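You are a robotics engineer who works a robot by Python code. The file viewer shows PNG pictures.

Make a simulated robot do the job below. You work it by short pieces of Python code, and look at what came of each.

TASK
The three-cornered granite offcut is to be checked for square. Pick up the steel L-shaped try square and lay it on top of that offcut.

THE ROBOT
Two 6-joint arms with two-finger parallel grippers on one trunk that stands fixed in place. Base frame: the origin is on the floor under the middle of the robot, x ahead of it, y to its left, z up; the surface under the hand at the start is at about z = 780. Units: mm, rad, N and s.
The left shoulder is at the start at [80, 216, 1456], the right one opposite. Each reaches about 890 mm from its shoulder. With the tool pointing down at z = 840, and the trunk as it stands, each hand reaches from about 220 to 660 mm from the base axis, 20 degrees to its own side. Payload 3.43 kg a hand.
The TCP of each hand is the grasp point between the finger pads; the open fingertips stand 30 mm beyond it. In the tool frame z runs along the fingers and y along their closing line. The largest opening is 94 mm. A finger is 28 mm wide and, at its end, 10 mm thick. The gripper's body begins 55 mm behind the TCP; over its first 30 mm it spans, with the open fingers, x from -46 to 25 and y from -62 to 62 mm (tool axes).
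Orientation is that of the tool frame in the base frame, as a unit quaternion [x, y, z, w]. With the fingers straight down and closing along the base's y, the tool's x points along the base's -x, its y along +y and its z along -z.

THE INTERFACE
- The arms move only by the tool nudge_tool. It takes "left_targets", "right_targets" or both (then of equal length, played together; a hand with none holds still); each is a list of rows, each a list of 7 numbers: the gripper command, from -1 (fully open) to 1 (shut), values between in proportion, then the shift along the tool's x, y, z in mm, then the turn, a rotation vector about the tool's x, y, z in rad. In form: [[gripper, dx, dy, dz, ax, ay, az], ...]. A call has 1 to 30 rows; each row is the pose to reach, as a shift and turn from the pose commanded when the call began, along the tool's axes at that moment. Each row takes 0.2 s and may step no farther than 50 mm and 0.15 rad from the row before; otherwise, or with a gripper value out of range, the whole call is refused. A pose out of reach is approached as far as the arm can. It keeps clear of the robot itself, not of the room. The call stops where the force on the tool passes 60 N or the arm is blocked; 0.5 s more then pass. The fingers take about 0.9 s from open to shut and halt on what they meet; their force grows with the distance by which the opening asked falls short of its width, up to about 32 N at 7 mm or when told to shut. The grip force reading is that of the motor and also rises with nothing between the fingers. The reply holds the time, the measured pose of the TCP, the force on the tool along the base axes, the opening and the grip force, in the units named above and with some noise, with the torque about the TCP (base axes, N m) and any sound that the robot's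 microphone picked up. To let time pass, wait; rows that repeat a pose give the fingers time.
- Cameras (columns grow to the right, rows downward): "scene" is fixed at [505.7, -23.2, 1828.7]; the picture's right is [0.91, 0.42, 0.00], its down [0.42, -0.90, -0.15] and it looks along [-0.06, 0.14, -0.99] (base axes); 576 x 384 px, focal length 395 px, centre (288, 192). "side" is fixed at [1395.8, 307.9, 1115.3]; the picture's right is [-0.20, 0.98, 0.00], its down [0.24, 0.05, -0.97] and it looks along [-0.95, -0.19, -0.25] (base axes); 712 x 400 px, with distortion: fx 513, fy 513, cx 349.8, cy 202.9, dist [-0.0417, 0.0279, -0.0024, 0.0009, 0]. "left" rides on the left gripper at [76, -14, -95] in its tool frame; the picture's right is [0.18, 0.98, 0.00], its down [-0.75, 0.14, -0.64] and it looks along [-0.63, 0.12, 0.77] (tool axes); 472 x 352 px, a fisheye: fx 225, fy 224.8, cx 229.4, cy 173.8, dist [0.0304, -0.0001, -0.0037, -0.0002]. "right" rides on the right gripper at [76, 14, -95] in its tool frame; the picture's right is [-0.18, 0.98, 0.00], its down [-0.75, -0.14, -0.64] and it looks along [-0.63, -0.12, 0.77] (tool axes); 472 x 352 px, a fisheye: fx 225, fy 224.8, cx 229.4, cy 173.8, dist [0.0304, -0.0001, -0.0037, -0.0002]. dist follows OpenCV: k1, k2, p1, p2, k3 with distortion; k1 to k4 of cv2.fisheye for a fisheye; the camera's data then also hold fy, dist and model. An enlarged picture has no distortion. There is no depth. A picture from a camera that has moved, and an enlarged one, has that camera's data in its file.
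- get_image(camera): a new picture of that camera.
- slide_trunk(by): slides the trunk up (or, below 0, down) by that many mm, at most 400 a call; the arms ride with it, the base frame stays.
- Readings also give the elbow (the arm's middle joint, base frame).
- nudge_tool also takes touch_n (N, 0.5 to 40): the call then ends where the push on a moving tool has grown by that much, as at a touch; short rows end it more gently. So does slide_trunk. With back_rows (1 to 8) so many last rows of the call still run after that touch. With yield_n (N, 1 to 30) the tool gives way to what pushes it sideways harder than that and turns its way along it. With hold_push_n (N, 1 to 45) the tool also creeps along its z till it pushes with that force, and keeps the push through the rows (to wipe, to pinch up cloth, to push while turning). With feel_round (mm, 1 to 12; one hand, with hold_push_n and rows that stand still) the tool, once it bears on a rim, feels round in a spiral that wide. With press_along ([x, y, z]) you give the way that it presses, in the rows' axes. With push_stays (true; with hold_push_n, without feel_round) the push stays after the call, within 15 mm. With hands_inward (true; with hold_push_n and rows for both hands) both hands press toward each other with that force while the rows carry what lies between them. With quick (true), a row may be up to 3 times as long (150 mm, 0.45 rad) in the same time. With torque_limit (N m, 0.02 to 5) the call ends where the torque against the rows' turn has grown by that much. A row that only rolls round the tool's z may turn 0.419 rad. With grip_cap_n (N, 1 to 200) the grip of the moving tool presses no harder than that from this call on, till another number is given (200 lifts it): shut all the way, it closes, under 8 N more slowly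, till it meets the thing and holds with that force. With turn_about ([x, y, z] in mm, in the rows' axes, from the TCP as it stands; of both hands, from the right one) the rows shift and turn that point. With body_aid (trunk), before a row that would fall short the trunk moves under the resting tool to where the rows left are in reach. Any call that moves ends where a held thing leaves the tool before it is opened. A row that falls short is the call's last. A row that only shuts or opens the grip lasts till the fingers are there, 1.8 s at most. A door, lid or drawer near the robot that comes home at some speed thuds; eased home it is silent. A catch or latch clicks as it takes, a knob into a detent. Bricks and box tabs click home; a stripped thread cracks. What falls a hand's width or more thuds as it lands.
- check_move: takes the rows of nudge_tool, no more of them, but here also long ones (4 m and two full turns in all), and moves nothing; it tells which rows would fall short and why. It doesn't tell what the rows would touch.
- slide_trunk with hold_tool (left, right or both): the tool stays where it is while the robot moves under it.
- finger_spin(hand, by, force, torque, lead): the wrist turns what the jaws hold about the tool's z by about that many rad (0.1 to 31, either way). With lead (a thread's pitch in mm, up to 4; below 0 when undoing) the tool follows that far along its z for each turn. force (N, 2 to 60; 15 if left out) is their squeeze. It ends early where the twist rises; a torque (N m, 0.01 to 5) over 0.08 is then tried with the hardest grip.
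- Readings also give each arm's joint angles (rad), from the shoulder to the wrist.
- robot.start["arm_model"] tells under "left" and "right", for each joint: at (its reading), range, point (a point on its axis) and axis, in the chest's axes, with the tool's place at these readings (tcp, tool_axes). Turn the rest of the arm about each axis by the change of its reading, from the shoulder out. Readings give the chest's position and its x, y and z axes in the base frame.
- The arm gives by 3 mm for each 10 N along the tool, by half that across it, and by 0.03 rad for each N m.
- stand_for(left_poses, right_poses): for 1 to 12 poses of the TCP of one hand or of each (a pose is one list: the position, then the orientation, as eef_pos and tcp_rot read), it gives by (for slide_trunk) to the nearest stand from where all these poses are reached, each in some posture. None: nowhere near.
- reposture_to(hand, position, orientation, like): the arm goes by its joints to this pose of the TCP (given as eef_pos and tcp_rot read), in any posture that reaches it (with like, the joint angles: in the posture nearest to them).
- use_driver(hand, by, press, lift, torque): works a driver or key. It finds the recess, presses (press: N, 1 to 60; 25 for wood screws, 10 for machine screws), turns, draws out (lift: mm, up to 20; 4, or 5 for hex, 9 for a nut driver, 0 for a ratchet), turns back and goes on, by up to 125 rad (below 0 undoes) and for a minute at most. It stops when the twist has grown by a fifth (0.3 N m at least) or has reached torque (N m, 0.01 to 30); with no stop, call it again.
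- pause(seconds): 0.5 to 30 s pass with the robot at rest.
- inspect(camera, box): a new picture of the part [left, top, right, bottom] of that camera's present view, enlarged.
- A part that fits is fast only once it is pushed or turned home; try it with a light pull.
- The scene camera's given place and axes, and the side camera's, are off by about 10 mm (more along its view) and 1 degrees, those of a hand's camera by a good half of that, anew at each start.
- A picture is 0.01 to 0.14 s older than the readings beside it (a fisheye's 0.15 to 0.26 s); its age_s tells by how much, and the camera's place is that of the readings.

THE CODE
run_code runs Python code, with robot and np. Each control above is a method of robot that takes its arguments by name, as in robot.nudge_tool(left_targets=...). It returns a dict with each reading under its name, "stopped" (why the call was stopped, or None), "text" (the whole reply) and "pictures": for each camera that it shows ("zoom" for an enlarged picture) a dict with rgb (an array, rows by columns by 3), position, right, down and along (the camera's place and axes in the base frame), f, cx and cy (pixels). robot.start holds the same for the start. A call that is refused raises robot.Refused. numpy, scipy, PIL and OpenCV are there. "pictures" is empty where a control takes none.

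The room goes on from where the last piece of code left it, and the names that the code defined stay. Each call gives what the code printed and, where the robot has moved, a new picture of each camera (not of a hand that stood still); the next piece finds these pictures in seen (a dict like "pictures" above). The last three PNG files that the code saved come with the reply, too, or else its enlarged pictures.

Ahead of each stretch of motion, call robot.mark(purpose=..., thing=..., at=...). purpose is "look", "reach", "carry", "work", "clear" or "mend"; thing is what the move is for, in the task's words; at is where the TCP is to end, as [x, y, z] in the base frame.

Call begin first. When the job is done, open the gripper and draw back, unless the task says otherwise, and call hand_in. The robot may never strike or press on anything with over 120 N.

Request:
begin()

```text
The code runs in /workdir/runs/start0.
t: 0.0
left_eef_pos: [499.5, 414.4, 1019.6]
left_tcp_rot: [-0.001, 1.0, 0.0, 0.0]
left_ft_force: [-0.2, 0.2, 0.7]
left_ft_torque: [-0.01, 0.03, 0.03]
left_finger_gap: 94.0
left_grasp_force: 0.0
left_joint angles: [0.443, 0.347, 0.0, 1.648, 0.0, -1.995, -0.443]
left_elbow: [225.4, 281.0, 1128.2]
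right_eef_pos: [656.5, -43.4, 1057.0]
right_tcp_rot: [0.0, 1.0, 0.0, -0.001]
right_ft_force: [-0.6, 0.7, 0.0]
right_ft_torque: [-0.01, 0.01, -0.01]
right_finger_gap: 94.1
right_grasp_force: 0.0
right_joint angles: [-0.29, 0.791, 0.0, 1.007, 0.0, -1.798, 0.29]
right_elbow: [353.1, -133.4, 1226.9]
trunk travel left (down, up): [-787.0, 53.0]
chest position: [-0.0, 1.2, 1455.7]
chest axes: [[1.0, 0.0002, -0.0003], [-0.0002, 1.0, -0.0001], [0.0003, 0.0001, 1.0]]
at 0 s; pictures: scene, right, left, side
```

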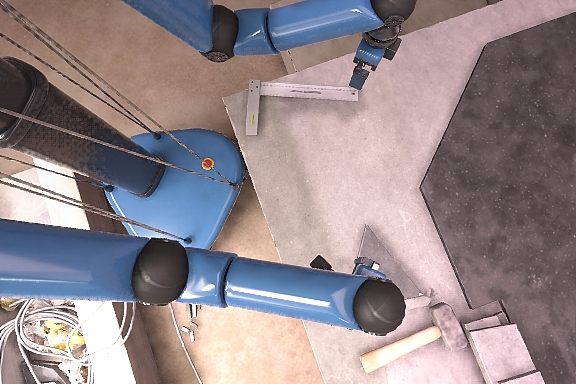

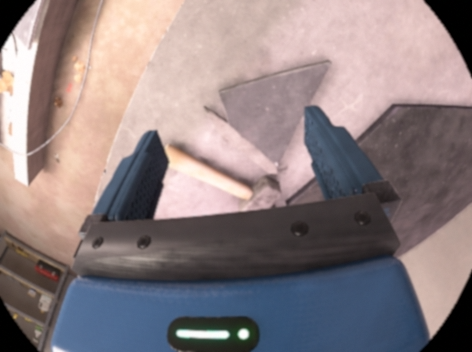

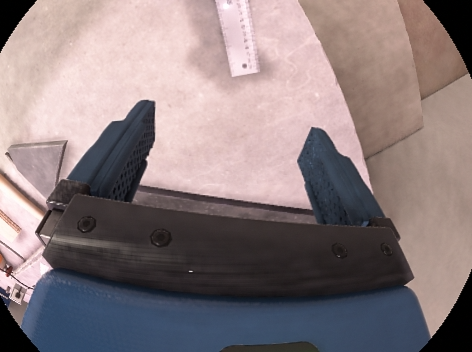

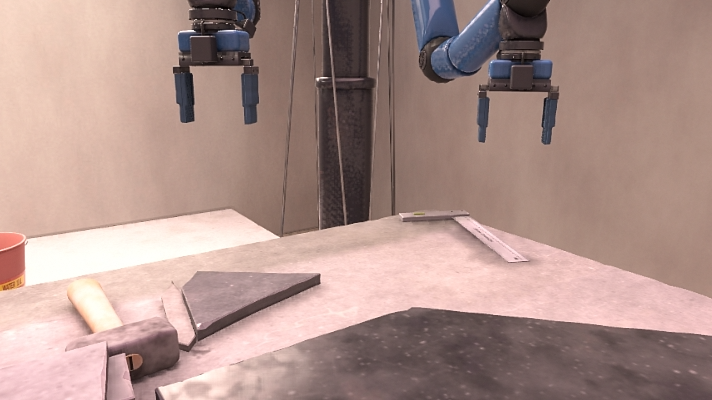

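```python
import pprint
print({k:v for k,v in robot.start.items() if k not in('pictures','text')})
for k,p in robot.start['pictures'].items():
    print(k,{a:b for a,b in p.items() if a!='rgb'})
from PIL import Image
z1=robot.inspect(camera='scene',box=[220,50,380,160])
Image.fromarray(z1['pictures']['zoom']['rgb']).save('z1.png')
z2=robot.inspect(camera='side',box=[380,185,560,285])
Image.fromarray(z2['pictures']['zoom']['rgb']).save('z2.png')
z3=robot.inspect(camera='side',box=[140,245,340,365])
Image.fromarray(z3['pictures']['zoom']['rgb']).save('z3.png')
for z in (z1,z2,z3):
    p=z['pictures']['zoom']; print(p['rgb'].shape,{a:b for a,b in p.items() if a!='rgb'})
```

```text
{'stopped': None, 't': 0.0, 'left_eef_pos': [499.5, 414.4, 1019.6], 'left_tcp_rot': [-0.001, 1.0, 0.0, 0.0], 'left_ft_force': [-0.2, 0.2, 0.7], 'left_ft_torque': [-0.01, 0.03, 0.03], 'left_finger_gap': 94.0, 'left_grasp_force': 0.0, 'left_joint angles': [0.443, 0.347, 0.0, 1.648, 0.0, -1.995, -0.443], 'left_elbow': [225.4, 281.0, 1128.2], 'right_eef_pos': [656.5, -43.4, 1057.0], 'right_tcp_rot': [0.0, 1.0, 0.0, -0.001], 'right_ft_force': [-0.6, 0.7, 0.0], 'right_ft_torque': [-0.01, 0.01, -0.01], 'right_finger_gap': 94.1, 'right_grasp_force': 0.0, 'right_joint angles': [-0.29, 0.791, 0.0, 1.007, 0.0, -1.798, 0.29], 'right_elbow': [353.1, -133.4, 1226.9], 'trunk travel left (down, up)': [-787.0, 53.0], 'chest position': [-0.0, 1.2, 1455.7], 'chest axes': [[1.0, 0.0002, -0.0003], [-0.0002, 1.0, -0.0001], [0.0003, 0.0001, 1.0]], 'arm_model': {'left': {'at': [0.44366, 0.34697, 0.0, 1.64742, 0.0, -1.99456, -0.44349], 'range': [[-1.8675, 1.8675], [-1.15192, 2.16421], [0.0, 0.0], [0.03491, 2.56563], [-2.86234, 2.86234], [-2.00713, 2.00713], [-3.00197, 3.00197]], 'point': [[79.5, 215.5, 102.1], [79.6, 215.5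, 0.3], [113.0, 231.4, -102.0], [222.4, 283.4, -327.9], [319.9, 329.7, -319.9], [497.6, 414.2, -231.0], [497.6, 414.2, -301.0]], 'axis': [[-0.0003, -0.0001, 1.0], [0.4293, -0.9032, 0.0], [0.0, 0.0, 0.0], [0.4293, -0.9032, 0.0], [-0.8232, -0.3912, -0.4115], [0.4293, -0.9032, 0.0], [-0.0003, -0.0002, 1.0]], 'slides': [False, False, False, False, False, False, False], 'tcp': [497.7, 414.2, -436.0], 'tool_axes': [[-1.0, -0.0002, -0.0003], [-0.0002, 1.0, 0.0002], [0.0003, 0.0002, -1.0]]}, 'right': {'at': [-0.2906, 0.79029, 0.0, 1.00758, 0.0, -1.79786, 0.2906], 'range': [[-1.8675, 1.8675], [-1.15192, 2.16421], [0.0, 0.0], [0.03491, 2.56563], [-2.86234, 2.86234], [-2.00713, 2.00713], [-3.00197, 3.00197]], 'point': [[79.5, -215.8, 102.1], [79.6, -215.8, 0.2], [153.6, -193.6, -76.3], [351.3, -134.5, -228.4], [454.2, -103.8, -241.6], [655.7, -43.5, -192.9], [655.8, -43.5, -262.9]], 'axis': [[0.0003, 0.0001, -1.0], [0.2864, -0.9581, 0.0], [0.0, 0.0, 0.0], [0.2864, -0.9581, 0.0], [0.9334, 0.2791, 0.2254], [0.2864, -0.9581, 0.0], [0.0002, 0.0001, -1.0]], 'slides': [False, False, False, False, False, False, False], 'tcp': [655.8, -43.5, -397.9], 'tool_axes': [[-1.0, 0.0, -0.0002], [0.0, 1.0, 0.0001], [0.0002, 0.0001, -1.0]]}}}
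scene {'position': array([ 505.7,  -23.2, 1828.7]), 'right': array([0.9068, 0.4216, 0.    ]), 'down': array([ 0.4167, -0.8962, -0.152 ]), 'along': array([-0.0641,  0.1379, -0.9884]), 'f': 395.0, 'cx': 288.0, 'cy': 192.0, 'age_s': 0.093}
right {'position': array([ 579.8,  -28.5, 1151. ]), 'right': array([1.815e-01, 9.834e-01, 2.000e-04]), 'down': array([ 0.7548, -0.1395,  0.6408]), 'along': array([ 0.6303, -0.1162, -0.7676]), 'f': 225.0, 'cx': 229.4, 'cy': 173.8, 'fy': 224.8, 'dist': array([ 0.0304, -0.0001, -0.0037, -0.0002]), 'model': 'fisheye', 'age_s': 0.187}
left {'position': array([ 421. ,  399.8, 1113.4]), 'right': array([-1.856e-01,  9.826e-01, -9.000e-04]), 'down': array([0.7534, 0.1429, 0.6419]), 'along': array([ 0.6309,  0.1184, -0.7668]), 'f': 225.0, 'cx': 229.4, 'cy': 173.8, 'fy': 224.8, 'dist': array([ 0.0304, -0.0001, -0.0037, -0.0002]), 'model': 'fisheye', 'age_s': 0.187}
side {'position': array([1395.8,  307.9, 1115.3]), 'right': array([-0.1954,  0.9807,  0.    ]), 'down': array([ 0.2406,  0.0479, -0.9694]), 'along': array([-0.9508, -0.1894, -0.2453]), 'f': 513.0, 'cx': 349.8, 'cy': 202.9, 'fy': 513.0, 'dist': array([-0.0417,  0.0279, -0.0024,  0.0009,  0.    ]), 'model': 'radial', 'age_s': 0.071}
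(384, 576, 3) {'position': array([ 505.7,  -23.2, 1828.7]), 'right': array([0.9068, 0.4216, 0.    ]), 'down': array([ 0.4167, -0.8962, -0.152 ]), 'along': array([-0.0641,  0.1379, -0.9884]), 'f': 1378.8, 'cx': 246.1, 'cy': 495.7, 'age_s': 0.093}
(398, 712, 3) {'position': array([1395.8,  307.9, 1115.3]), 'right': array([-0.1954,  0.9807,  0.    ]), 'down': array([ 0.2406,  0.0479, -0.9694]), 'along': array([-0.9508, -0.1894, -0.2453]), 'f': 2013.2, 'cx': -118.5, 'cy': 71.2, 'age_s': 0.071}
(398, 712, 3) {'position': array([1395.8,  307.9, 1115.3]), 'right': array([-0.1954,  0.9807,  0.    ]), 'down': array([ 0.2406,  0.0479, -0.9694]), 'along': array([-0.9508, -0.1894, -0.2453]), 'f': 1668.6, 'cx': 717.3, 'cy': -137.1, 'age_s': 0.071}
at 0 s; pictures: z1.png, z2.png, z3.png
```

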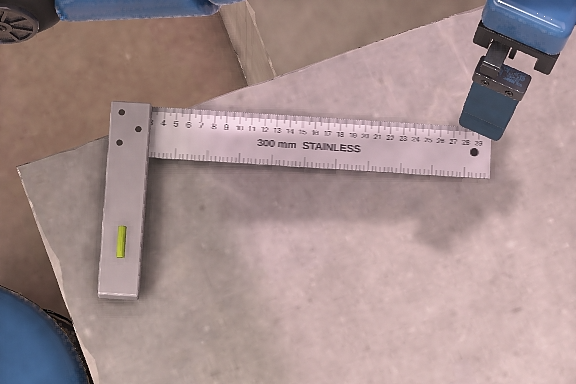

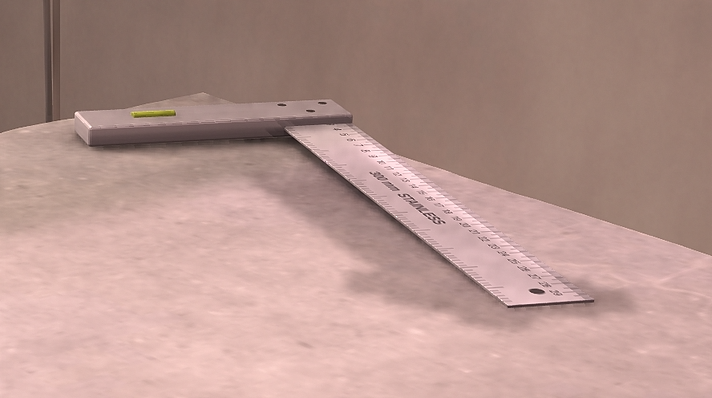

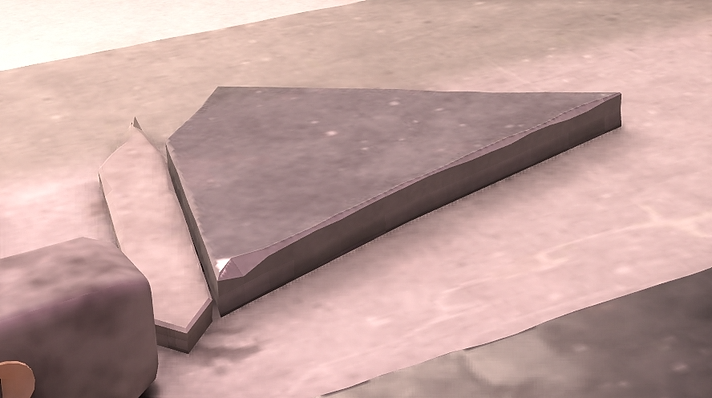

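```python
import cv2
from scipy.spatial.transform import Rotation as R
def ray(p,u,v):
    m=p.get('model')
    K=np.array([[p['f'],0,p['cx']],[0,p.get('fy',p['f']),p['cy']],[0,0,1]],float)
    pt=np.array([[[u,v]]],float)
    if m=='fisheye': x,y=cv2.fisheye.undistortPoints(pt,K,np.array(p['dist'],float))[0,0]
    elif m=='radial': x,y=cv2.undistortPoints(pt,K,np.array(p['dist'],float))[0,0]
    else: x,y=(u-p['cx'])/p['f'],(v-p['cy'])/p.get('fy',p['f'])
    d=np.array(p['right'])*x+np.array(p['down'])*y+np.array(p['along'])
    return np.array(p['position'],float),d/np.linalg.norm(d)
def onz(p,u,v,z):
    o,d=ray(p,u,v); return o+d*(z-o[2])/d[2]
def proj(p,X):
    X=np.array(X,float)-p['position']
    c=np.array([X@p['right'],X@p['down'],X@p['along']])
    m=p.get('model')
    K=np.array([[p['f'],0,p['cx']],[0,p.get('fy',p['f']),p['cy']],[0,0,1]],float)
    if m=='fisheye': return cv2.fisheye.projectPoints(c.reshape(1,1,3),np.zeros(3),np.zeros(3),K,np.array(p['dist'],float))[0][0,0]
    if m=='radial': return cv2.projectPoints(c.reshape(1,1,3),np.zeros(3),np.zeros(3),K,np.array(p['dist'],float))[0][0,0]
    return np.array([p['cx']+p['f']*c[0]/c[2],p['cy']+p.get('fy',p['f'])*c[1]/c[2]])
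def tri(obs):
    A=np.zeros((3,3));b=np.zeros(3);rs=[]
    for p,u,v in obs:
        o,d=ray(p,u,v);M=np.eye(3)-np.outer(d,d);A+=M;b+=M@o;rs.append((o,M))
    X=np.linalg.solve(A,b)
    return X.round(1),[round(float(np.linalg.norm(M@(X-o))),1) for o,M in rs]
Z1,Z2,Z3=[z['pictures']['zoom'] for z in (z1,z2,z3)]
print('stock free end outer top',tri([(Z1,98,296),(Z2,75,112)]))
print('stock free end inner top',tri([(Z1,137,297),(Z2,91,126)]))
print('stock heel inner top',tri([(Z1,150,103),(Z2,352,114)]))
print('blade tip in',tri([(Z1,490,179),(Z2,508,306)]))
print('hole',tri([(Z1,474,152),(Z2,537,291)]))
z4=robot.inspect(camera='right',box=[185,40,355,200])
Z4=z4['pictures']['zoom'];Image.fromarray(Z4['rgb']).save('z4.png')
z5=robot.inspect(camera='scene',box=[330,205,470,335])
Z5=z5['pictures']['zoom'];Image.fromarray(Z5['rgb']).save('z5.png')
z6=robot.inspect(camera='left',box=[180,0,300,90])
Z6=z6['pictures']['zoom'];Image.fromarray(Z6['rgb']).save('z6.png')
for p in (Z4,Z5,Z6): print(p['rgb'].shape,{a:b for a,b in p.items() if a!='rgb'})
```

```text
stock free end outer top (array([273.1, 204.8, 809. ]), [6.7, 6.7])
stock free end inner top (array([300.4, 216.6, 808.8]), [6.7, 6.7])
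stock heel inner top (array([241.3, 362. , 808.4]), [7.1, 7.1])
blade tip in (array([506.6, 423.6, 794. ]), [6.6, 6.6])
hole (array([486.2, 438.3, 794.9]), [6.6, 6.6])
(472, 472, 3) {'position': array([ 579.8,  -28.5, 1151. ]), 'right': array([1.815e-01, 9.834e-01, 2.000e-04]), 'down': array([ 0.7548, -0.1395,  0.6408]), 'along': array([ 0.6303, -0.1162, -0.7676]), 'f': 507.2, 'cx': 113.7, 'cy': 393.8, 'age_s': 0.187}
(384, 576, 3) {'position': array([ 505.7,  -23.2, 1828.7]), 'right': array([0.9068, 0.4216, 0.    ]), 'down': array([ 0.4167, -0.8962, -0.152 ]), 'along': array([-0.0641,  0.1379, -0.9884]), 'f': 1166.7, 'cx': -42.8, 'cy': -38.4, 'age_s': 0.093}
(472, 472, 3) {'position': array([ 421. ,  399.8, 1113.4]), 'right': array([-1.856e-01,  9.826e-01, -9.000e-04]), 'down': array([0.7534, 0.1429, 0.6419]), 'along': array([ 0.6309,  0.1184, -0.7668]), 'f': 696.9, 'cx': 191.8, 'cy': 716.6, 'age_s': 0.187}
at 0 s; pictures: z4.png, z5.png, z6.png
```

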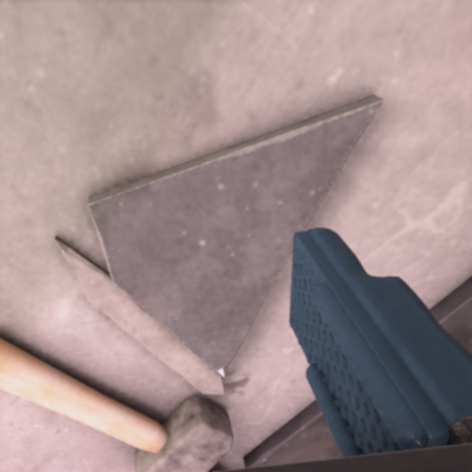

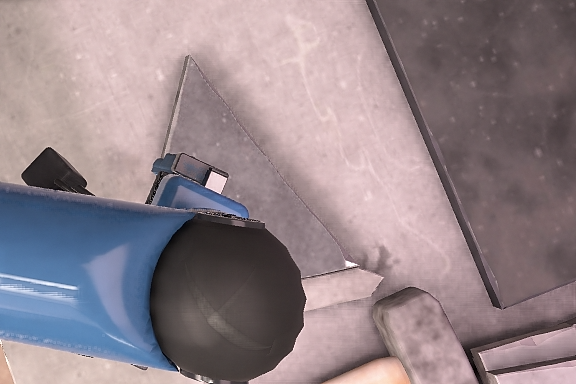

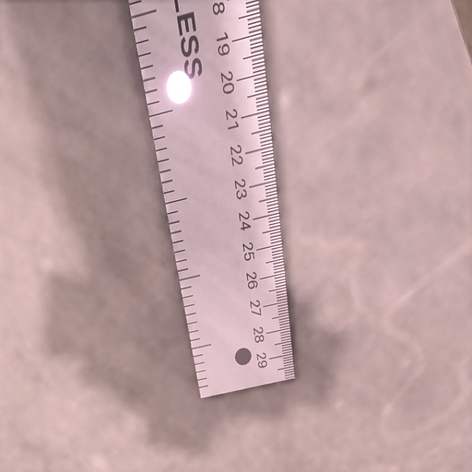

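```python
z7=robot.inspect(camera='scene',box=[340,224,576,384])
Z7=z7['pictures']['zoom'];Image.fromarray(Z7['rgb']).save('z7.png')
z8=robot.inspect(camera='side',box=[0,230,340,400])
Z8=z8['pictures']['zoom'];Image.fromarray(Z8['rgb']).save('z8.png')
z9=robot.inspect(camera='left',box=[0,120,110,310])
Z9=z9['pictures']['zoom'];Image.fromarray(Z9['rgb']).save('z9.png')
print('A',tri([(Z3,621,94),(Z4,382,100),(Z5,188,55)]),tri([(Z3,621,94),(Z4,382,100)]))
print('B',tri([(Z3,218,87),(Z4,89,205)]))
print('B2',tri([(Z3,167,146),(Z4,110,277)]))
print('C',tri([(Z3,222,265),(Z4,221,371),(Z5,349,263)]))
```

```text
A (array([662.7, 120.3, 809.1]), [5.9, 5.1, 10.4]) (array([666.5, 115.9, 810.1]), [0.7, 0.7])
B (array([698. , -72. , 810.2]), [6.0, 6.0])
B2 (array([755.2, -68.2, 804.3]), [5.7, 5.7])
C (array([855.6,  15.1, 806.4]), [9.4, 1.3, 10.1])
at 0 s; pictures: z7.png, z8.png, z9.png
```

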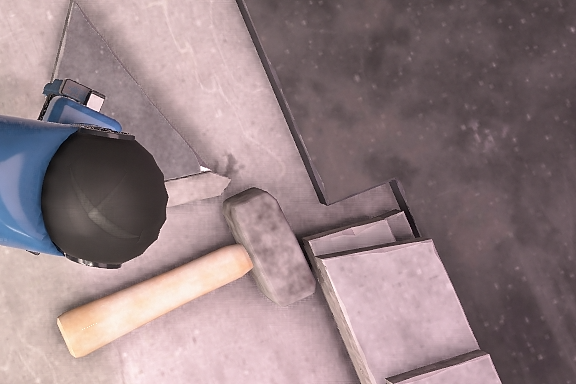

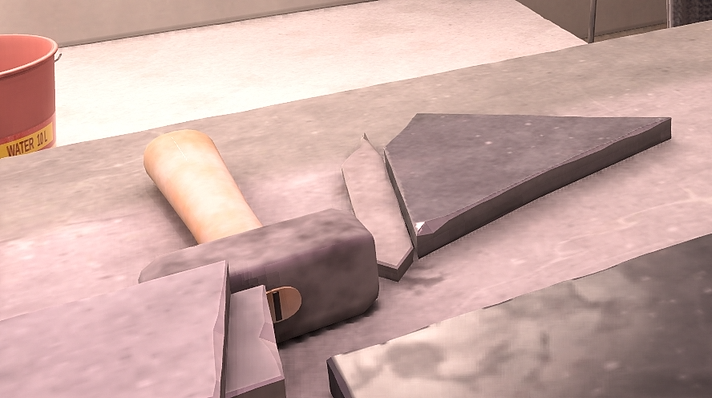

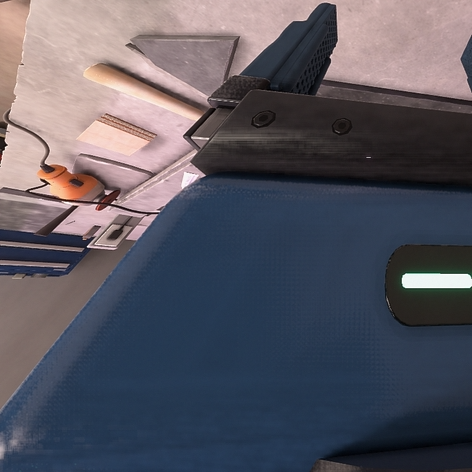

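```python
z10=robot.inspect(camera='left',box=[0,200,55,310])
Z10=z10['pictures']['zoom'];Image.fromarray(Z10['rgb']).save('z10.png')
z11=robot.inspect(camera='left',box=[0,130,80,215])
Z11=z11['pictures']['zoom'];Image.fromarray(Z11['rgb']).save('z11.png')
Image.fromarray(robot.start['pictures']['right']['rgb']).resize((944,704),Image.LANCZOS).save('r0.png')
print(onz(Z9,75,156,790),onz(Z9,150,172,790),onz(Z9,130,185,790),onz(Z9,100,130,800))
```

```text
[1317.30003184 -653.21170883  790.        ] [1426.95545246 -475.68108049  790.        ] [1610.76283801 -663.74054433  790.        ] [1078.64062757 -395.59467319  800.        ]
at 0 s; pictures: z10.png, z11.png, r0.png
```

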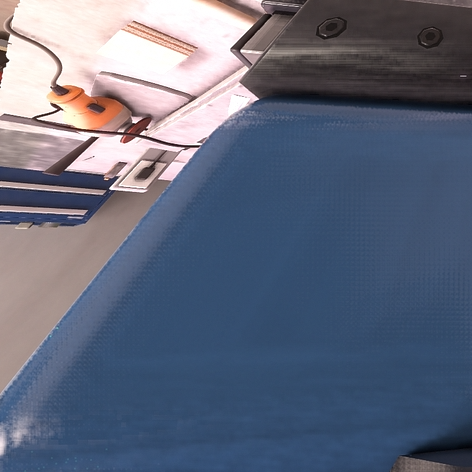

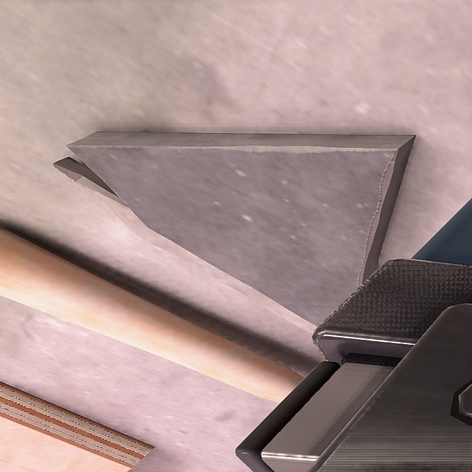

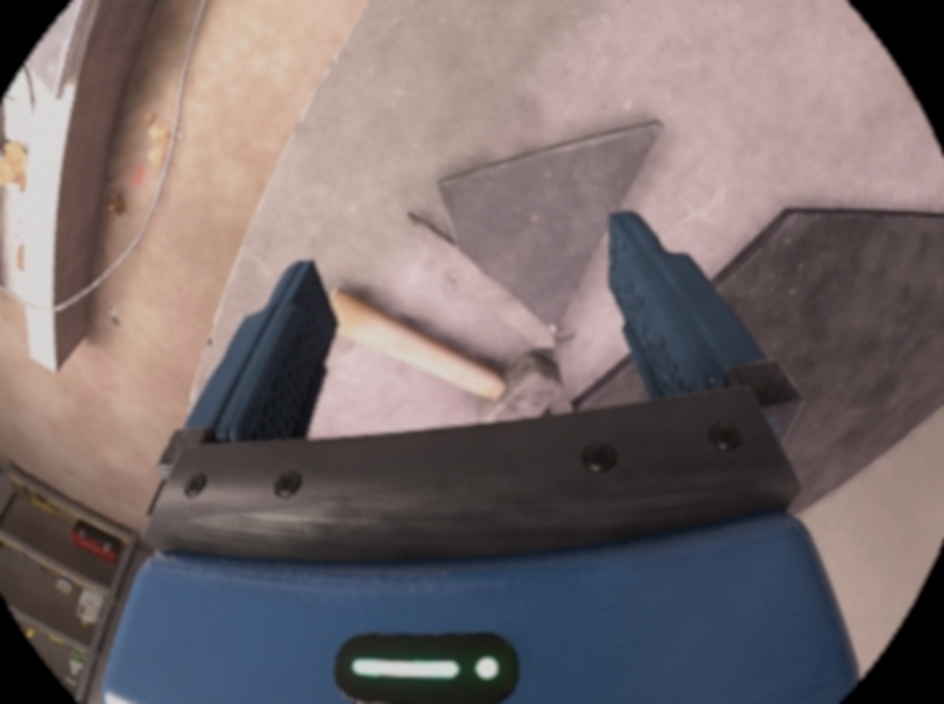

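```python
z12=robot.inspect(camera='side',box=[460,70,580,155]);Z12=z12['pictures']['zoom'];Image.fromarray(Z12['rgb']).save('z12.png')
z13=robot.inspect(camera='side',box=[160,50,280,135]);Z13=z13['pictures']['zoom'];Image.fromarray(Z13['rgb']).save('z13.png')
z14=robot.inspect(camera='scene',box=[325,35,415,105]);Z14=z14['pictures']['zoom'];Image.fromarray(Z14['rgb']).save('z14.png')
L=np.array(robot.start['left_eef_pos']);Rr=np.array(robot.start['right_eef_pos'])
for nm,Zp,T in(('L side',Z12,L),('R side',Z13,Rr),('L scene',Z14,L)):
    for dy in(-57,-47,47,57):
        print(nm,dy,[proj(Zp,T+[dx,dy,-30]).round(0) for dx in(-14,14)])
```

```text
L side -57 [array([170., 365.]), array([174., 376.])]
L side -47 [array([198., 366.]), array([202., 377.])]
L side 47 [array([464., 373.]), array([477., 385.])]
L side 57 [array([493., 374.]), array([507., 385.])]
R side -57 [array([223., 376.]), array([181., 385.])]
R side -47 [array([249., 377.]), array([209., 386.])]
R side 47 [array([509., 383.]), array([476., 392.])]
R side 57 [array([537., 384.]), array([506., 393.])]
L scene -57 [array([187., 317.]), array([250., 344.])]
L scene -47 [array([197., 296.]), array([260., 323.])]
L scene 47 [array([287., 100.]), array([350., 127.])]
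L scene 57 [array([297.,  80.]), array([359., 107.])]
at 0 s; pictures: z12.png, z13.png, z14.png
```

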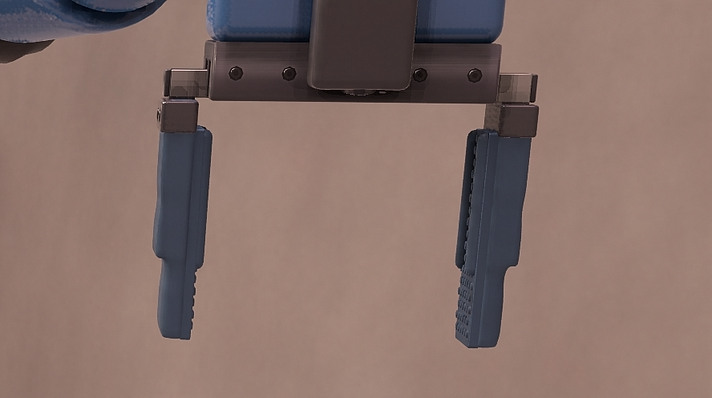

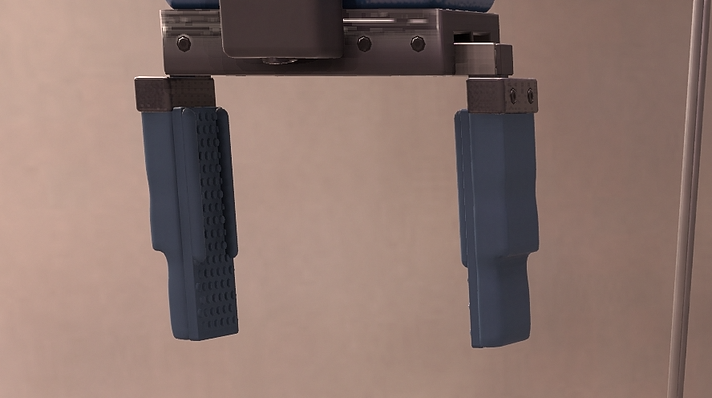

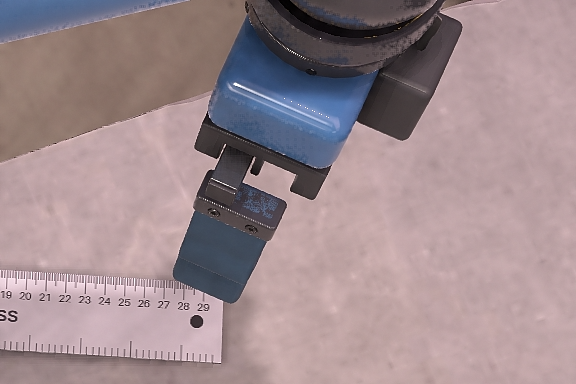

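```python
from scipy.optimize import least_squares
P0=robot.start['pictures']
def adj(p,c):
    q=dict(p);Rm=R.from_rotvec(c[3:]).as_matrix()
    q['position']=np.array(p['position'])+c[:3]
    for k in('right','down','along'): q[k]=Rm@np.array(p[k])
    return q
S,D,LC,RC='scene','side','left','right'
pts={
'hole':[(S,Z1,474,152),(D,Z2,537,291),(LC,Z6,243,356)],
'tip_in':[(S,Z1,490,179),(D,Z2,508,306),(LC,Z6,201,398)],
'tip_out':[(D,Z2,594,300),(LC,Z6,295,379)],
'st_fo':[(S,Z1,98,294),(D,Z2,75,112)],
'st_fi':[(S,Z1,137,296),(D,Z2,91,126)],
'st_hi':[(S,Z1,150,103),(D,Z2,352,114)],
'riv1':[(S,Z1,122,112),(D,Z2,322,102.5)],
'riv2':[(S,Z1,138,129),(D,Z2,310,111)],
'riv3':[(S,Z1,119.5,142.5),(D,Z2,281.5,104.5)],
'bl_in':[(S,Z1,148,158),(D,Z2,285,127)],
'A':[(D,Z3,621,94),(RC,Z4,382,100),(S,Z5,188,55),(LC,Z11,399,150)],
'Ab':[(D,Z3,621,126),(LC,Z11,416,135)],
'B':[(D,Z3,218,87),(RC,Z4,89,205),(LC,Z11,68,145)],
'B2':[(D,Z3,167,146),(RC,Z4,110,277)],
'C':[(D,Z3,222,265),(RC,Z4,221,371),(S,Z5,349,263)],
'spl':[(D,Z3,135,118),(RC,Z4,56,238),(LC,Z11,53,163)],
'slab':[(D,P0['side'],411,308),(RC,P0['right'],394,106),(S,P0['scene'],421,188)],
}
known=[(D,Z12,190,339,L+[14,-47,-30]),(D,Z12,470,348,L+[14,47,-30]),(D,Z12,456,339,L+[-14,47,-30]),
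       (D,Z13,198,341,Rr+[14,-47,-30]),(D,Z13,238,333,Rr+[-14,-47,-30]),(D,Z13,471,348,Rr+[14,47,-30]),
       (S,Z14,173,277,L+[-14,-55,-30]),(S,Z14,236,304,L+[14,-55,-30])]
names=list(pts);cams=[S,D,LC,RC]
def unpack(x):
    return {c:x[6*i:6*i+6] for i,c in enumerate(cams)},{n:x[24+3*i:27+3*i] for i,n in enumerate(names)}
def res(x):
    C,X=unpack(x);r=[]
    for c in cams:
        s=(7,0.012) if c in(S,D) else (4,0.007)
        r+=list(C[c][:3]/s[0])+list(C[c][3:]/s[1])
    for n in names:
        for c,p,u,v in pts[n]:
            sg=2.0 if p['f']>520 or c==RC else 1.0
            r+=list((proj(adj(p,C[c]),X[n])-[u,v])/sg)
    for c,p,u,v,Xk in known: r+=list((proj(adj(p,C[c]),Xk)-[u,v])/4)
    r.append((X['Ab'][2]-780)/5)
    r.append((X['A'][2]-X['B'][2])/1);r.append((X['A'][2]-X['B2'][2])/1)
    return np.array(r)
x0=np.concatenate([np.zeros(24)]+[tri([o[1:] for o in pts[n]])[0] for n in names])
sol=least_squares(res,x0,x_scale=np.r_[np.tile([1,1,1,.002,.002,.002],4),np.ones(3*len(names))])
C,X=unpack(sol.x)
print(sol.cost)
for c in cams: print(c,C[c][:3].round(1),np.degrees(C[c][3:]).round(2))
for n in names: print(n,X[n].round(1),[ (proj(adj(p,C[c]),X[n])-[u,v]).round(1).tolist() for c,p,u,v in pts[n]])
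```

```text
13.725832750042644
scene [ 7.  -0.1  0.4] [-0.64 -0.31  0.05]
side [ 1.1 -2.4 -3.5] [ 0.42 -0.65 -0.33]
left [ 7.  -0.5 -3.3] [ 0.45 -0.16 -0.19]
right [ 1.1 -3.2  5. ] [-0.2  -0.27  0.26]
hole [497.3 436.8 781.2] [[-1.3, 0.5], [0.2, -0.1], [0.3, 0.5]]
tip_in [517.6 422.2 780.6] [[-1.4, 0.1], [0.3, 0.1], [-0.1, 0.6]]
tip_out [502.1 461.1 780.6] [[0.5, -0.1], [-0.5, -0.2]]
st_fo [279.8 204.7 790.6] [[0.1, -0.5], [-0.3, 0.1]]
st_fi [308.  216.3 791. ] [[0.2, -0.9], [-0.6, 0.2]]
st_hi [249.1 362.  790.3] [[-0.2, 0.4], [0.3, -0.1]]
riv1 [232.6 345.3 791.6] [[-0.2, 0.5], [0.4, -0.1]]
riv2 [250.  338.2 790.9] [[-0.2, 0.4], [0.3, -0.1]]
riv3 [241.8 321.9 791.5] [[-0.1, 0.3], [0.2, -0.1]]
bl_in [265.8 323.6 784.7] [[0.5, -1.4], [-1.0, 0.3]]
A [672.4 119.9 797. ] [[0.0, 1.4], [-0.5, -1.0], [1.4, -0.1], [-0.1, -0.6]]
Ab [671.9 119.7 780.7] [[0.2, 0.3], [-0.3, 0.1]]
B [703.9 -72.8 797.5] [[0.2, 0.9], [-0.8, -0.4], [0.2, -0.0]]
B2 [763.8 -67.4 795.5] [[-0.4, -2.4], [1.2, 1.3]]
C [867.8  12.7 799.1] [[0.3, 0.0], [0.2, -0.0], [-0.1, 1.0]]
spl [ 727.5 -103.7  789.3] [[0.5, -0.2], [-1.0, 1.0], [0.3, -0.4]]
slab [764.3 267.9 798.1] [[-0.5, 0.2], [1.8, 0.5], [-0.1, -0.6]]
at 0 s; pictures: none, as the robot has not moved
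```

```python
from PIL import ImageDraw
def ortho(p,z,x0,x1,y0,y1,s):
    xs=np.arange(x0,x1,1/s);ys=np.arange(y1,y0,-1/s)
    XX,YY=np.meshgrid(xs,ys);Pn=np.stack([XX,YY,np.full_like(XX,z)],-1).reshape(-1,3)-p['position']
    c=np.stack([Pn@p['right'],Pn@p['down'],Pn@p['along']],-1)
    K=np.array([[p['f'],0,p['cx']],[0,p.get('fy',p['f']),p['cy']],[0,0,1]],float)
    m=p.get('model')
    if m=='fisheye': uv=cv2.fisheye.projectPoints(c.reshape(-1,1,3),np.zeros(3),np.zeros(3),K,np.array(p['dist'],float))[0][:,0]
    elif m=='radial': uv=cv2.projectPoints(c.reshape(-1,1,3),np.zeros(3),np.zeros(3),K,np.array(p['dist'],float))[0][:,0]
    else: uv=np.stack([p['cx']+p['f']*c[:,0]/c[:,2],p['cy']+p['f']*c[:,1]/c[:,2]],-1)
    uv[c[:,2]<=0]=-10
    uv=uv.reshape(*XX.shape,2).astype(np.float32)
    im=Image.fromarray(cv2.remap(p['rgb'],uv[...,0],uv[...,1],cv2.INTER_CUBIC))
    return im,(lambda x,y:((x-x0)*s,(y1-y)*s))
def grid(im,f,x0,x1,y0,y1,st):
    d=ImageDraw.Draw(im)
    for x in range(x0,x1,st): d.line([f(x,y0),f(x,y1)],fill=(0,255,255),width=1);d.text(f(x+2,y1-2),str(x),fill=(255,255,0))
    for y in range(y0,y1,st): d.line([f(x0,y),f(x1,y)],fill=(0,255,255),width=1);d.text(f(x0+2,y+14),str(y),fill=(255,255,0))
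im,f=ortho(adj(P0['scene'],C[S]),790,0,1200,-600,700,0.75);grid(im,f,0,1200,-600,700,100);im.save('m1.png')
im,f=ortho(adj(P0['right'],C[RC]),797,400,1100,-500,400,1.0);grid(im,f,400,1100,-500,400,100);im.save('m2.png')
sc=adj(P0['scene'],C[S]);sd=adj(P0['side'],C[D]);rc=adj(P0['right'],C[RC])
Z1a=adj(Z1,C[S])
for n,uv,z in(('heel_out',(111,102),791.5),('heel_in',(150,103),791),('free_out',(98,294),791.5),('free_in',(137,296),791),('tip_in',(490,179),781),('bl_in',(148,158),786),('bl_out',(151,106),786)):
    print(n,onz(Z1a,*uv,z).round(1))
for z in (300,450,600): print('bench',z,onz(sd,232,208,z).round(),onz(sd,281,237,z).round(),onz(sc,75,172,z).round(),onz(sc,135,384,z).round())
```

```text
heel_out [221.  349.6 791.5]
heel_in [249.3 362.1 791. ]
free_out [280.1 204.2 791.5]
free_in [308.1 215.7 791. ]
tip_in [518.6 422.6 781. ]
bl_in [266.3 322.  786. ]
bl_out [249.8 362.  786. ]
bench 300 [-1334.  -928.   300.] [-886. -476.  300.] [-372. -110.  300.] [ 214. -707.  300.]
bench 450 [-830. -700.  450.] [-464. -331.  450.] [-285. -101.  450.] [ 243. -640.  450.]
bench 600 [-325. -472.  600.] [ -42. -187.  600.] [-198.  -93.  600.] [ 273. -573.  600.]
at 0 s; pictures: m1.png, m2.png
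```

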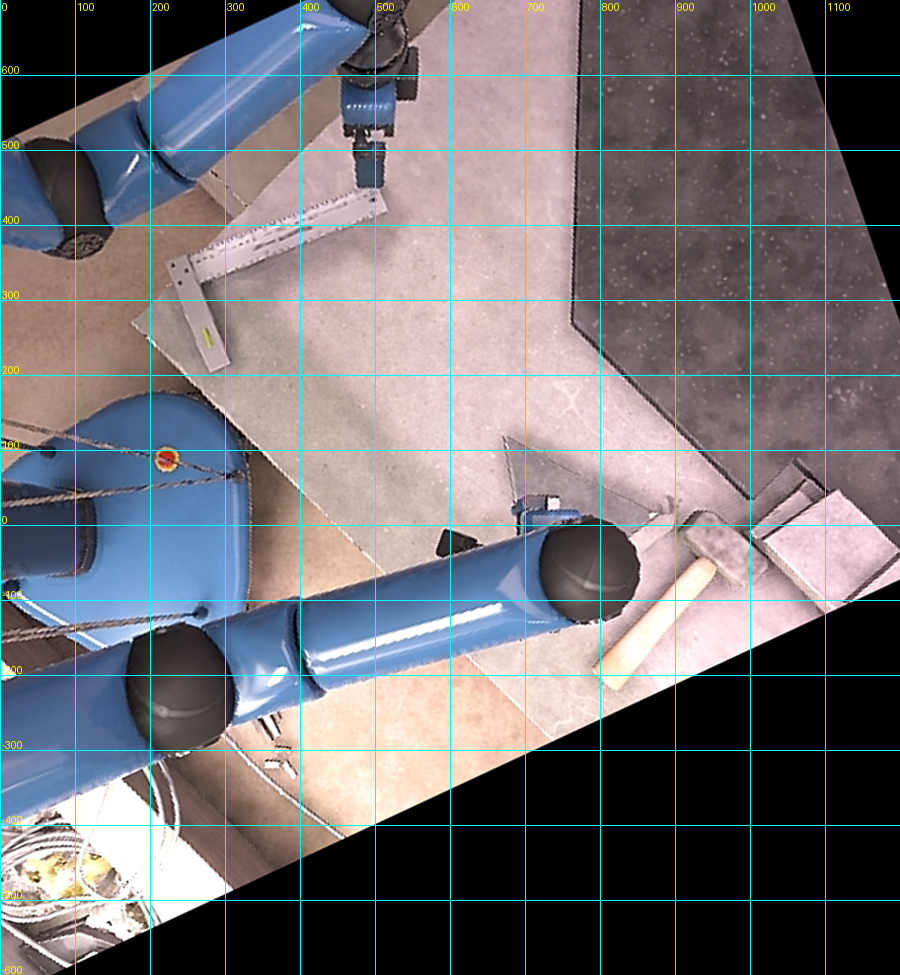

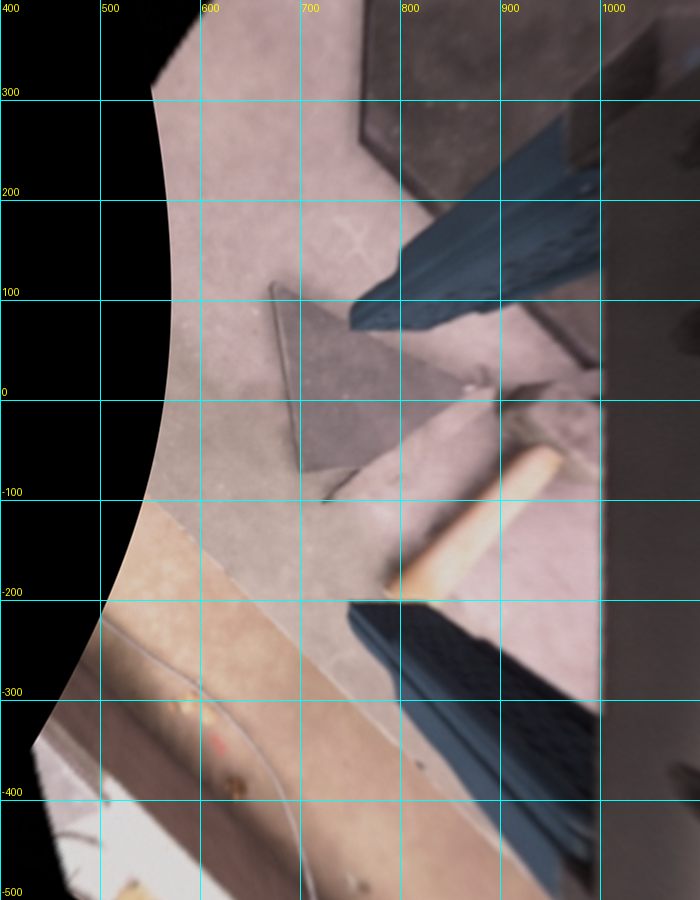

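```python
AM=robot.start['arm_model']
def fk(h,q,chest_z=1455.7):
    m=AM[h];T=np.eye(4);pts_=[]
    for i in range(7):
        a=np.array(m['axis'][i]);p=np.array(m['point'][i])
        pts_.append((T@np.r_[p,1])[:3]+[0,0,chest_z])
        if np.linalg.norm(a)<.5: continue
        Rm=R.from_rotvec(a/np.linalg.norm(a)*(q[i]-m['at'][i])).as_matrix()
        Ti=np.eye(4);Ti[:3,:3]=Rm;Ti[:3,3]=p-Rm@p;T=T@Ti
    return (T@np.r_[m['tcp'],1])[:3]+[1.2,0.3,chest_z],T[:3,:3]@np.array(m['tool_axes']).T,pts_
def ik(h,p,Rm,q0,cz):
    m=AM[h];idx=[0,1,3,4,5,6]
    lo=np.array([m['range'][i][0] for i in idx]);hi=np.array([m['range'][i][1] for i in idx])
    def full(x): q=np.zeros(7);q[idx]=x;return q
    def r(x):
        a,b,_=fk(h,full(x),cz);return np.r_[a-p,200*R.from_matrix(b@Rm.T).as_rotvec()]
    s=least_squares(r,np.clip(np.array(q0)[idx],lo+1e-4,hi-1e-4),bounds=(lo,hi))
    return full(s.x),float(np.linalg.norm(s.fun))
def uv(a): a=np.radians(a);return np.array([np.cos(a),np.sin(a),0]),np.array([np.sin(a),-np.cos(a),0])
ez=np.array([0,0,1.])
def grasp_pose(H,a,th,zs,vc=62,clr=1.5):
    u,v=uv(a);t=np.radians(th)
    z=np.sin(t)*v-np.cos(t)*ez;y=u;x=np.cross(y,z)
    corner=np.r_[H[:2],zs+clr]+15.3*u+(vc-6)*v
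    tip=corner-14*x
    return tip-30*z,np.stack([x,y,z],1)
OFF=np.array([X[n][:2] for n in('A','B','B2','C')])
def inside(poly,p): return cv2.pointPolygonTest(poly.astype(np.float32),(float(p[0]),float(p[1])),True)
def lay(H,a):
    u,v=uv(a);u=u[:2];v=v[:2];H=np.array(H,float)
    st=[H+30*u+t*v for t in np.arange(0,158,1.)];st=[p for p in st if inside(OFF,p)>3]
    bl=[(s,t) for s in np.arange(30,300,2.) for t in np.arange(0,43,3.) if inside(OFF,H+s*u+t*v)>2]
    U=max(s for s,t in bl);bp=[H+s*u+t*v for s,t in bl if s>=U-2]
    hull=cv2.convexHull(np.array(st+bp,np.float32))[:,0]
    sf=np.mean([inside(OFF,H+s*u+t*v)>0 for s in np.arange(1,30,4.) for t in np.arange(1,158,4.)])
    return dict(U=U,stock_on=round(sf,2),m=[round(inside(hull,H+s*u+t*v)) for s,t in((44,67),(77,55),(95,47))],c=[round(inside(OFF,H+s*u+t*v)) for s,t in((44,67),(77,55),(150,79))],tip_z=round(17+5.4-270*5.4/(U-30),1))
for H,a in(((700,-45),95),((700,-65),105),((705,-72),110),((705,-80),112),((708,-82),115),((712,-88),115),((715,-82),120),((700,-80),108)):
    o=lay(H,a);s=''
    for th in(20,25):
        p,Rm=grasp_pose(np.array(H,float),a,th,797)
        q,e=ik('left',p,Rm,[-.3,1.1,0,.5,0,-1.4,.5],1455.7-320);s+=f' th{th}: e={e:.0f} q4={q[3]:.2f}'
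    print(H,a,o,s)
```

```text
(700, -45) 95 {'U': np.float64(154.0), 'stock_on': np.float64(0.81), 'm': [14, 23, 15], 'c': [58, 37, -37], 'tip_z': np.float64(10.6)}  th20: e=0 q4=0.70 th25: e=0 q4=0.87
(700, -65) 105 {'U': np.float64(180.0), 'stock_on': np.float64(0.84), 'm': [14, 41, 31], 'c': [56, 44, -14], 'tip_z': np.float64(12.7)}  th20: e=0 q4=0.61 th25: e=0 q4=0.78
(705, -72) 110 {'U': np.float64(184.0), 'stock_on': np.float64(0.89), 'm': [14, 38, 27], 'c': [54, 41, -6], 'tip_z': np.float64(12.9)}  th20: e=0 q4=0.49 th25: e=0 q4=0.68
(705, -80) 112 {'U': np.float64(176.0), 'stock_on': np.float64(0.83), 'm': [14, 34, 22], 'c': [50, 37, 4], 'tip_z': np.float64(12.4)}  th20: e=0 q4=0.40 th25: e=0 q4=0.63
(708, -82) 115 {'U': np.float64(150.0), 'stock_on': np.float64(0.87), 'm': [14, 32, 19], 'c': [51, 35, 8], 'tip_z': np.float64(10.2)}  th20: e=0 q4=0.22 th25: e=0 q4=0.57
(712, -88) 115 {'U': np.float64(162.0), 'stock_on': np.float64(0.72), 'm': [14, 35, 22], 'c': [44, 38, 11], 'tip_z': np.float64(11.4)}  th20: e=5 q4=0.22 th25: e=0 q4=0.44
(715, -82) 120 {'U': np.float64(132.0), 'stock_on': np.float64(0.96), 'm': [14, 31, 17], 'c': [53, 34, 11], 'tip_z': np.float64(8.1)}  th20: e=5 q4=0.22 th25: e=0 q4=0.40
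(700, -80) 108 {'U': np.float64(192.0), 'stock_on': np.float64(0.73), 'm': [14, 34, 23], 'c': [48, 38, 2], 'tip_z': np.float64(13.4)}  th20: e=0 q4=0.51 th25: e=0 q4=0.70
at 0 s; pictures: none, as the robot has not moved
```

```python
from scipy.spatial.transform import Slerp
TH=22
H0=np.array([221,349.6]);A0=22.0
H1=np.array([706.,-79.]);A1=112.
pg,Rg=grasp_pose(H0,A0,TH,780)
pp,Rp=grasp_pose(H1,A1,TH,797)
print(pg.round(1),pp.round(1))
def ease(n): 
    t=np.arange(1,n+1)/n; return 0.5*(t+(3*t*t-2*t**3)) 
def bez(P,t):
    P=[np.array(p,float) for p in P]
    while len(P)>1: P=[a*(1-t)+b*t for a,b in zip(P[:-1],P[1:])]
    return P[0]
def path(P,Ra,Rb,n,rt=lambda t:t):
    s=Slerp([0,1],R.from_matrix([Ra,Rb]))
    return [(bez(P,t),s(min(1,max(0,rt(t)))).as_matrix()) for t in ease(n)]
def rows(p0,R0,poses,g):
    gs=np.broadcast_to(g,len(poses))
    return [[float(gi)]+(R0.T@(p-p0)).round(2).tolist()+R.from_matrix(R0.T@Rm).as_rotvec().round(4).tolist() for gi,(p,Rm) in zip(gs,poses)]
def steps(rw):
    a=np.array([[0]*7]+rw);return np.linalg.norm(np.diff(a[:,1:4],axis=0),axis=1).max().round(1),np.linalg.norm(np.diff(a[:,4:],axis=0),axis=1).max().round(3)
def pose(r,h): return np.array(r[h+'_eef_pos'],float),R.from_quat(r[h+'_tcp_rot']).as_matrix()
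def sim(h,poses,q,cz,show=2):
    for i,(p,Rm) in enumerate(poses):
        q,e=ik(h,p,Rm,q,cz)
        if i%show==0 or i==len(poses)-1 or e>1: print(i,p.round(),q.round(2),'e',round(e,1),'elbow',fk(h,q,cz)[2][3].round())
    return q
pL,RL=pose(robot.start,'left');pR,RR=pose(robot.start,'right')
T1=110
hov=pg+[0,0,50+T1]
pathL=path([pL,(pL+hov)/2+[0,0,-15],hov],RL,Rg,12)
q=sim('left',pathL,robot.start['left_joint angles'],1455.7)
q=sim('left',[(pg+[0,0,50],Rg),(pg,Rg)],q,1455.7-T1,1)
Rpark=R.from_rotvec([0,0,-0.25]).as_matrix()@R.from_rotvec([0,-0.3,0]).as_matrix()@RR
ppark=np.array([640,-340,1185.])
pathR=path([pR,[690,-200,1120],ppark],RR,Rpark,12)
sim('right',pathR,robot.start['right_joint angles'],1455.7)
rl=rows(pL,RL,pathL,np.linspace(-1,-0.4,12));rr=rows(pR,RR,pathR,-1)
print(steps(rl),steps(rr))
print(robot.check_move(left_targets=rl,right_targets=rr)['text'])
T2=210
top=pp+[0,0,T2+35]
pathC=path([pg,pg+[0,0,130],pg*0.45+pp*0.55+[0,0,160],top],Rg,Rp,22,rt=lambda t:(t-0.1)/0.9)
q=sim('left',pathC,q,1455.7-T1)
q=sim('left',[(pp+[0,0,35],Rp),(pp,Rp)],q,1455.7-T1-T2,1)
```

```text
[256.8 301.8 814.6] [753.8 -43.2 831.6]
0 [ 487.  409. 1016.] [ 0.45  0.3   0.    1.7   0.02 -1.99 -0.5 ] e 0.0 elbow [ 209.  278. 1121.]
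2 [ 450.  392. 1006.] [ 0.48  0.18  0.    1.84  0.08 -1.99 -0.68] e 0.0 elbow [ 168.  262. 1106.]
4 [403. 370. 995.] [ 0.53  0.03  0.    1.99  0.17 -1.97 -0.93] e 0.0 elbow [ 119.  239. 1095.]
6 [353. 346. 985.] [ 0.61 -0.13  0.    2.11  0.26 -1.97 -1.22] e 0.0 elbow [  72.  211. 1092.]
8 [306. 325. 979.] [ 0.7  -0.25  0.    2.19  0.33 -1.97 -1.52] e 0.0 elbow [  37.  180. 1096.]
10 [269. 308. 975.] [ 0.79 -0.35  0.    2.24  0.38 -2.   -1.77] e 0.0 elbow [  17.  153. 1103.]
11 [257. 302. 975.] [ 0.82 -0.38  0.    2.25  0.38 -2.01 -1.86] e 0.7 elbow [  12.  143. 1106.]
0 [257. 302. 865.] [ 0.82 -0.38  0.    2.25  0.38 -2.01 -1.86] e 0.7 elbow [ 12. 143. 996.]
1 [257. 302. 815.] [ 0.82 -0.39  0.    2.1   0.36 -1.86 -1.93] e 0.0 elbow [  8. 139. 997.]
0 [ 660.  -59. 1063.] [-0.27  0.78  0.    1.05 -0.01 -1.82  0.28] e 0.0 elbow [ 350. -142. 1223.]
2 [ 667. -106. 1083.] [-0.19  0.75  0.    1.17 -0.02 -1.86  0.24] e 0.0 elbow [ 348. -164. 1215.]
4 [ 670. -165. 1107.] [-0.1   0.72  0.    1.3  -0.03 -1.91  0.18] e 0.0 elbow [ 344. -190. 1207.]
6 [ 667. -226. 1134.] [ 0.01  0.69  0.    1.43 -0.04 -1.95  0.13] e 0.0 elbow [ 340. -217. 1201.]
8 [ 657. -282. 1159.] [ 0.11  0.68  0.    1.54 -0.03 -1.98  0.08] e 0.0 elbow [ 334. -243. 1197.]
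10 [ 645. -326. 1178.] [ 0.19  0.67  0.    1.62 -0.02 -2.    0.04] e 0.0 elbow [ 329. -263. 1195.]
11 [ 640. -340. 1185.] [ 0.22  0.66  0.    1.64 -0.01 -2.01  0.03] e 1.3 elbow [ 326. -270. 1194.]
(np.float64(28.2), np.float64(0.129)) (np.float64(33.6), np.float64(0.04))
left hand would fall short: row 10, 11, 12 (row 10: the arm would meet the robot's body; short by 22.0 mm and 0.105 rad; no clear posture reaches the last pose from here; it does with the tool turned by [0.489, 0.192, 0.0] rad about the base axes; with body_aid the robot looks for a place from which the rows are in reach)
0 [257. 301. 824.] [ 0.82 -0.39  0.    2.13  0.37 -1.89 -1.91] e 0.0 elbow [  8. 140. 997.]
2 [264. 297. 849.] [ 0.78 -0.38  0.    2.2   0.38 -1.95 -1.85] e 0.0 elbow [  9. 145. 996.]
4 [281. 285. 877.] [ 0.7  -0.38  0.    2.29  0.41 -1.95 -1.6 ] e 0.0 elbow [  3. 151. 996.]
6 [314. 262. 905.] [ 0.52 -0.36  0.    2.37  0.4  -1.91 -1.24] e 0.0 elbow [  0. 170. 993.]
8 [361. 230. 933.] [ 0.28 -0.27  0.    2.39  0.33 -1.88 -0.82] e 0.0 elbow [ 22. 199. 987.]
10 [421. 188. 960.] [ 0.03 -0.1   0.    2.34  0.2  -1.9  -0.42] e 0.0 elbow [ 80. 216. 982.]
12 [490. 140. 985.] [-0.16  0.12  0.    2.18  0.05 -1.92 -0.1 ] e 0.0 elbow [158. 203. 990.]
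14 [ 562.   90. 1008.] [-0.28  0.35  0.    1.94 -0.07 -1.91  0.14] e 0.0 elbow [ 231.  171. 1018.]
16 [ 631.   42. 1031.] [-0.36  0.58  0.    1.63 -0.16 -1.85  0.36] e 0.0 elbow [ 293.  135. 1062.]
18 [6.900e+02 1.000e+00 1.052e+03] [-0.41  0.8   0.    1.27 -0.23 -1.76  0.55] e 0.0 elbow [ 342.  102. 1121.]
20 [ 736.  -31. 1070.] [-0.44  1.04  0.    0.86 -0.27 -1.61  0.73] e 0.0 elbow [ 379.   75. 1194.]
21 [ 754.  -43. 1077.] [-0.45  1.17  0.    0.6  -0.28 -1.51  0.81] e 0.0 elbow [ 394.   65. 1240.]
0 [754. -43. 867.] [-0.45  1.17  0.    0.6  -0.28 -1.51  0.81] e 0.0 elbow [ 394.   65. 1030.]
1 [754. -43. 832.] [-0.45  1.16  0.    0.51 -0.28 -1.41  0.84] e 0.0 elbow [ 393.   66. 1026.]
at 0 s; pictures: scene, side
```

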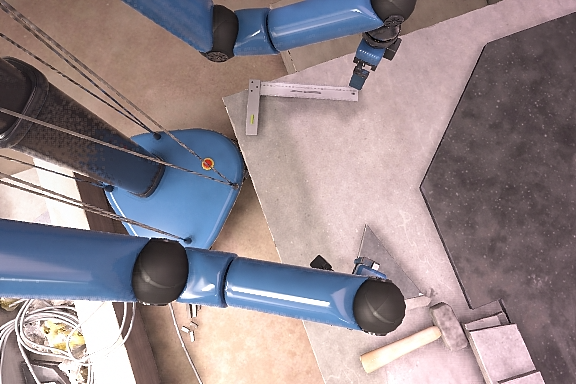

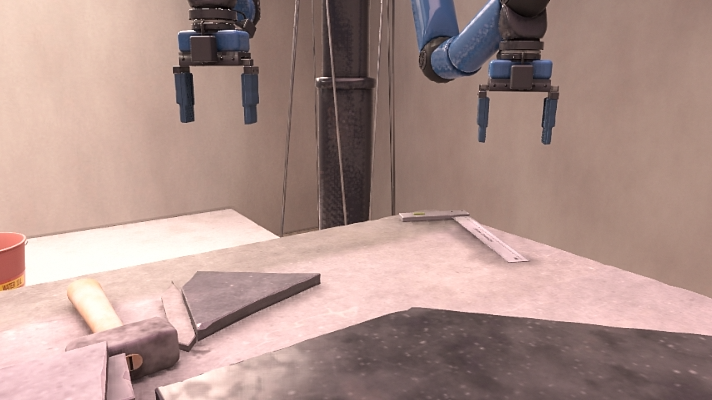

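```python
def chk(h,p0,R0,poses,g=-1):
    t=robot.check_move(**{h+'_targets':rows(p0,R0,poses,g)})['text'];return t
for th in (22,15,10,0):
    p_,R_=grasp_pose(H0,A0,th,780)
    ps=path([pL,[330,340,930],p_+[0,0,90],p_],RL,R_,14,rt=lambda t:t/0.8)
    q,e=ik('left',p_,R_,[.8,-.3,0,1.7,.3,-1.5,-1.9],1455.7)
    print(th,q.round(2),fk('left',q)[2][3].round(),chk('left',pL,RL,ps))
def quat(Rm): return R.from_matrix(Rm).as_quat().round(4).tolist()
print(robot.stand_for(left_poses=[pg.tolist()+quat(Rg)])['text'])
print(robot.stand_for(left_poses=[pp.tolist()+quat(Rp)])['text'])
for th in(10,):
    p_,R_=grasp_pose(H0,A0,th,780);p2,R2=grasp_pose(H1,A1,th,797)
    print(robot.stand_for(right_poses=[p_.tolist()+quat(R_)])['text'])
    print(robot.stand_for(right_poses=[p2.tolist()+quat(R2)])['text'])
```

```text
22 [ 0.82 -0.35  0.    1.72  0.35 -1.55 -2.04] [  19.  151. 1103.] left hand would fall short: row 8, 9, 10, 11, 12, 13, 14 (row 8: the arm would meet the robot's body; short by 28.0 mm and 0.14 rad; no clear posture reaches the last pose from here; it does with the tool turned by [-0.087, 0.227, -0.105] rad about the base axes; with body_aid the robot looks for a place from which the rows are in reach)
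15 [ 0.7  -0.38  0.    1.77  0.25 -1.47 -1.92] [   3.  151. 1106.] left hand would fall short: row 8, 9, 10, 11, 12, 13, 14 (row 8: the arm would meet the robot's body; short by 20.0 mm and 0.105 rad; no clear posture reaches the last pose from here; it does with the tool turned by [-0.087, 0.227, -0.07] rad about the base axes; with body_aid the robot looks for a place from which the rows are in reach)
10 [ 0.6  -0.4   0.    1.79  0.17 -1.43 -1.81] [  -8.  156. 1107.] left hand would fall short: row 8, 9, 10, 11, 12, 13, 14 (row 8: the arm would meet the robot's body; short by 11.0 mm and 0.052 rad; no clear posture reaches the last pose from here; it does with the tool turned by [-0.105, 0.244, -0.052] rad about the base axes; with body_aid the robot looks for a place from which the rows are in reach)
0 [ 0.39 -0.41  0.    1.8   0.   -1.39 -1.58] [ -23.  173. 1109.] left hand would fall short: row 10, 11, 12, 13, 14 (row 10: the arm would meet the robot's body; short by 11.0 mm and 0.07 rad; the last pose is in reach with the trunk moved by 50.0 mm; with body_aid the robot looks for a place from which the rows are in reach)
by: None
by: None
by: None
by: None
at 0 s; pictures: scene, side
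```

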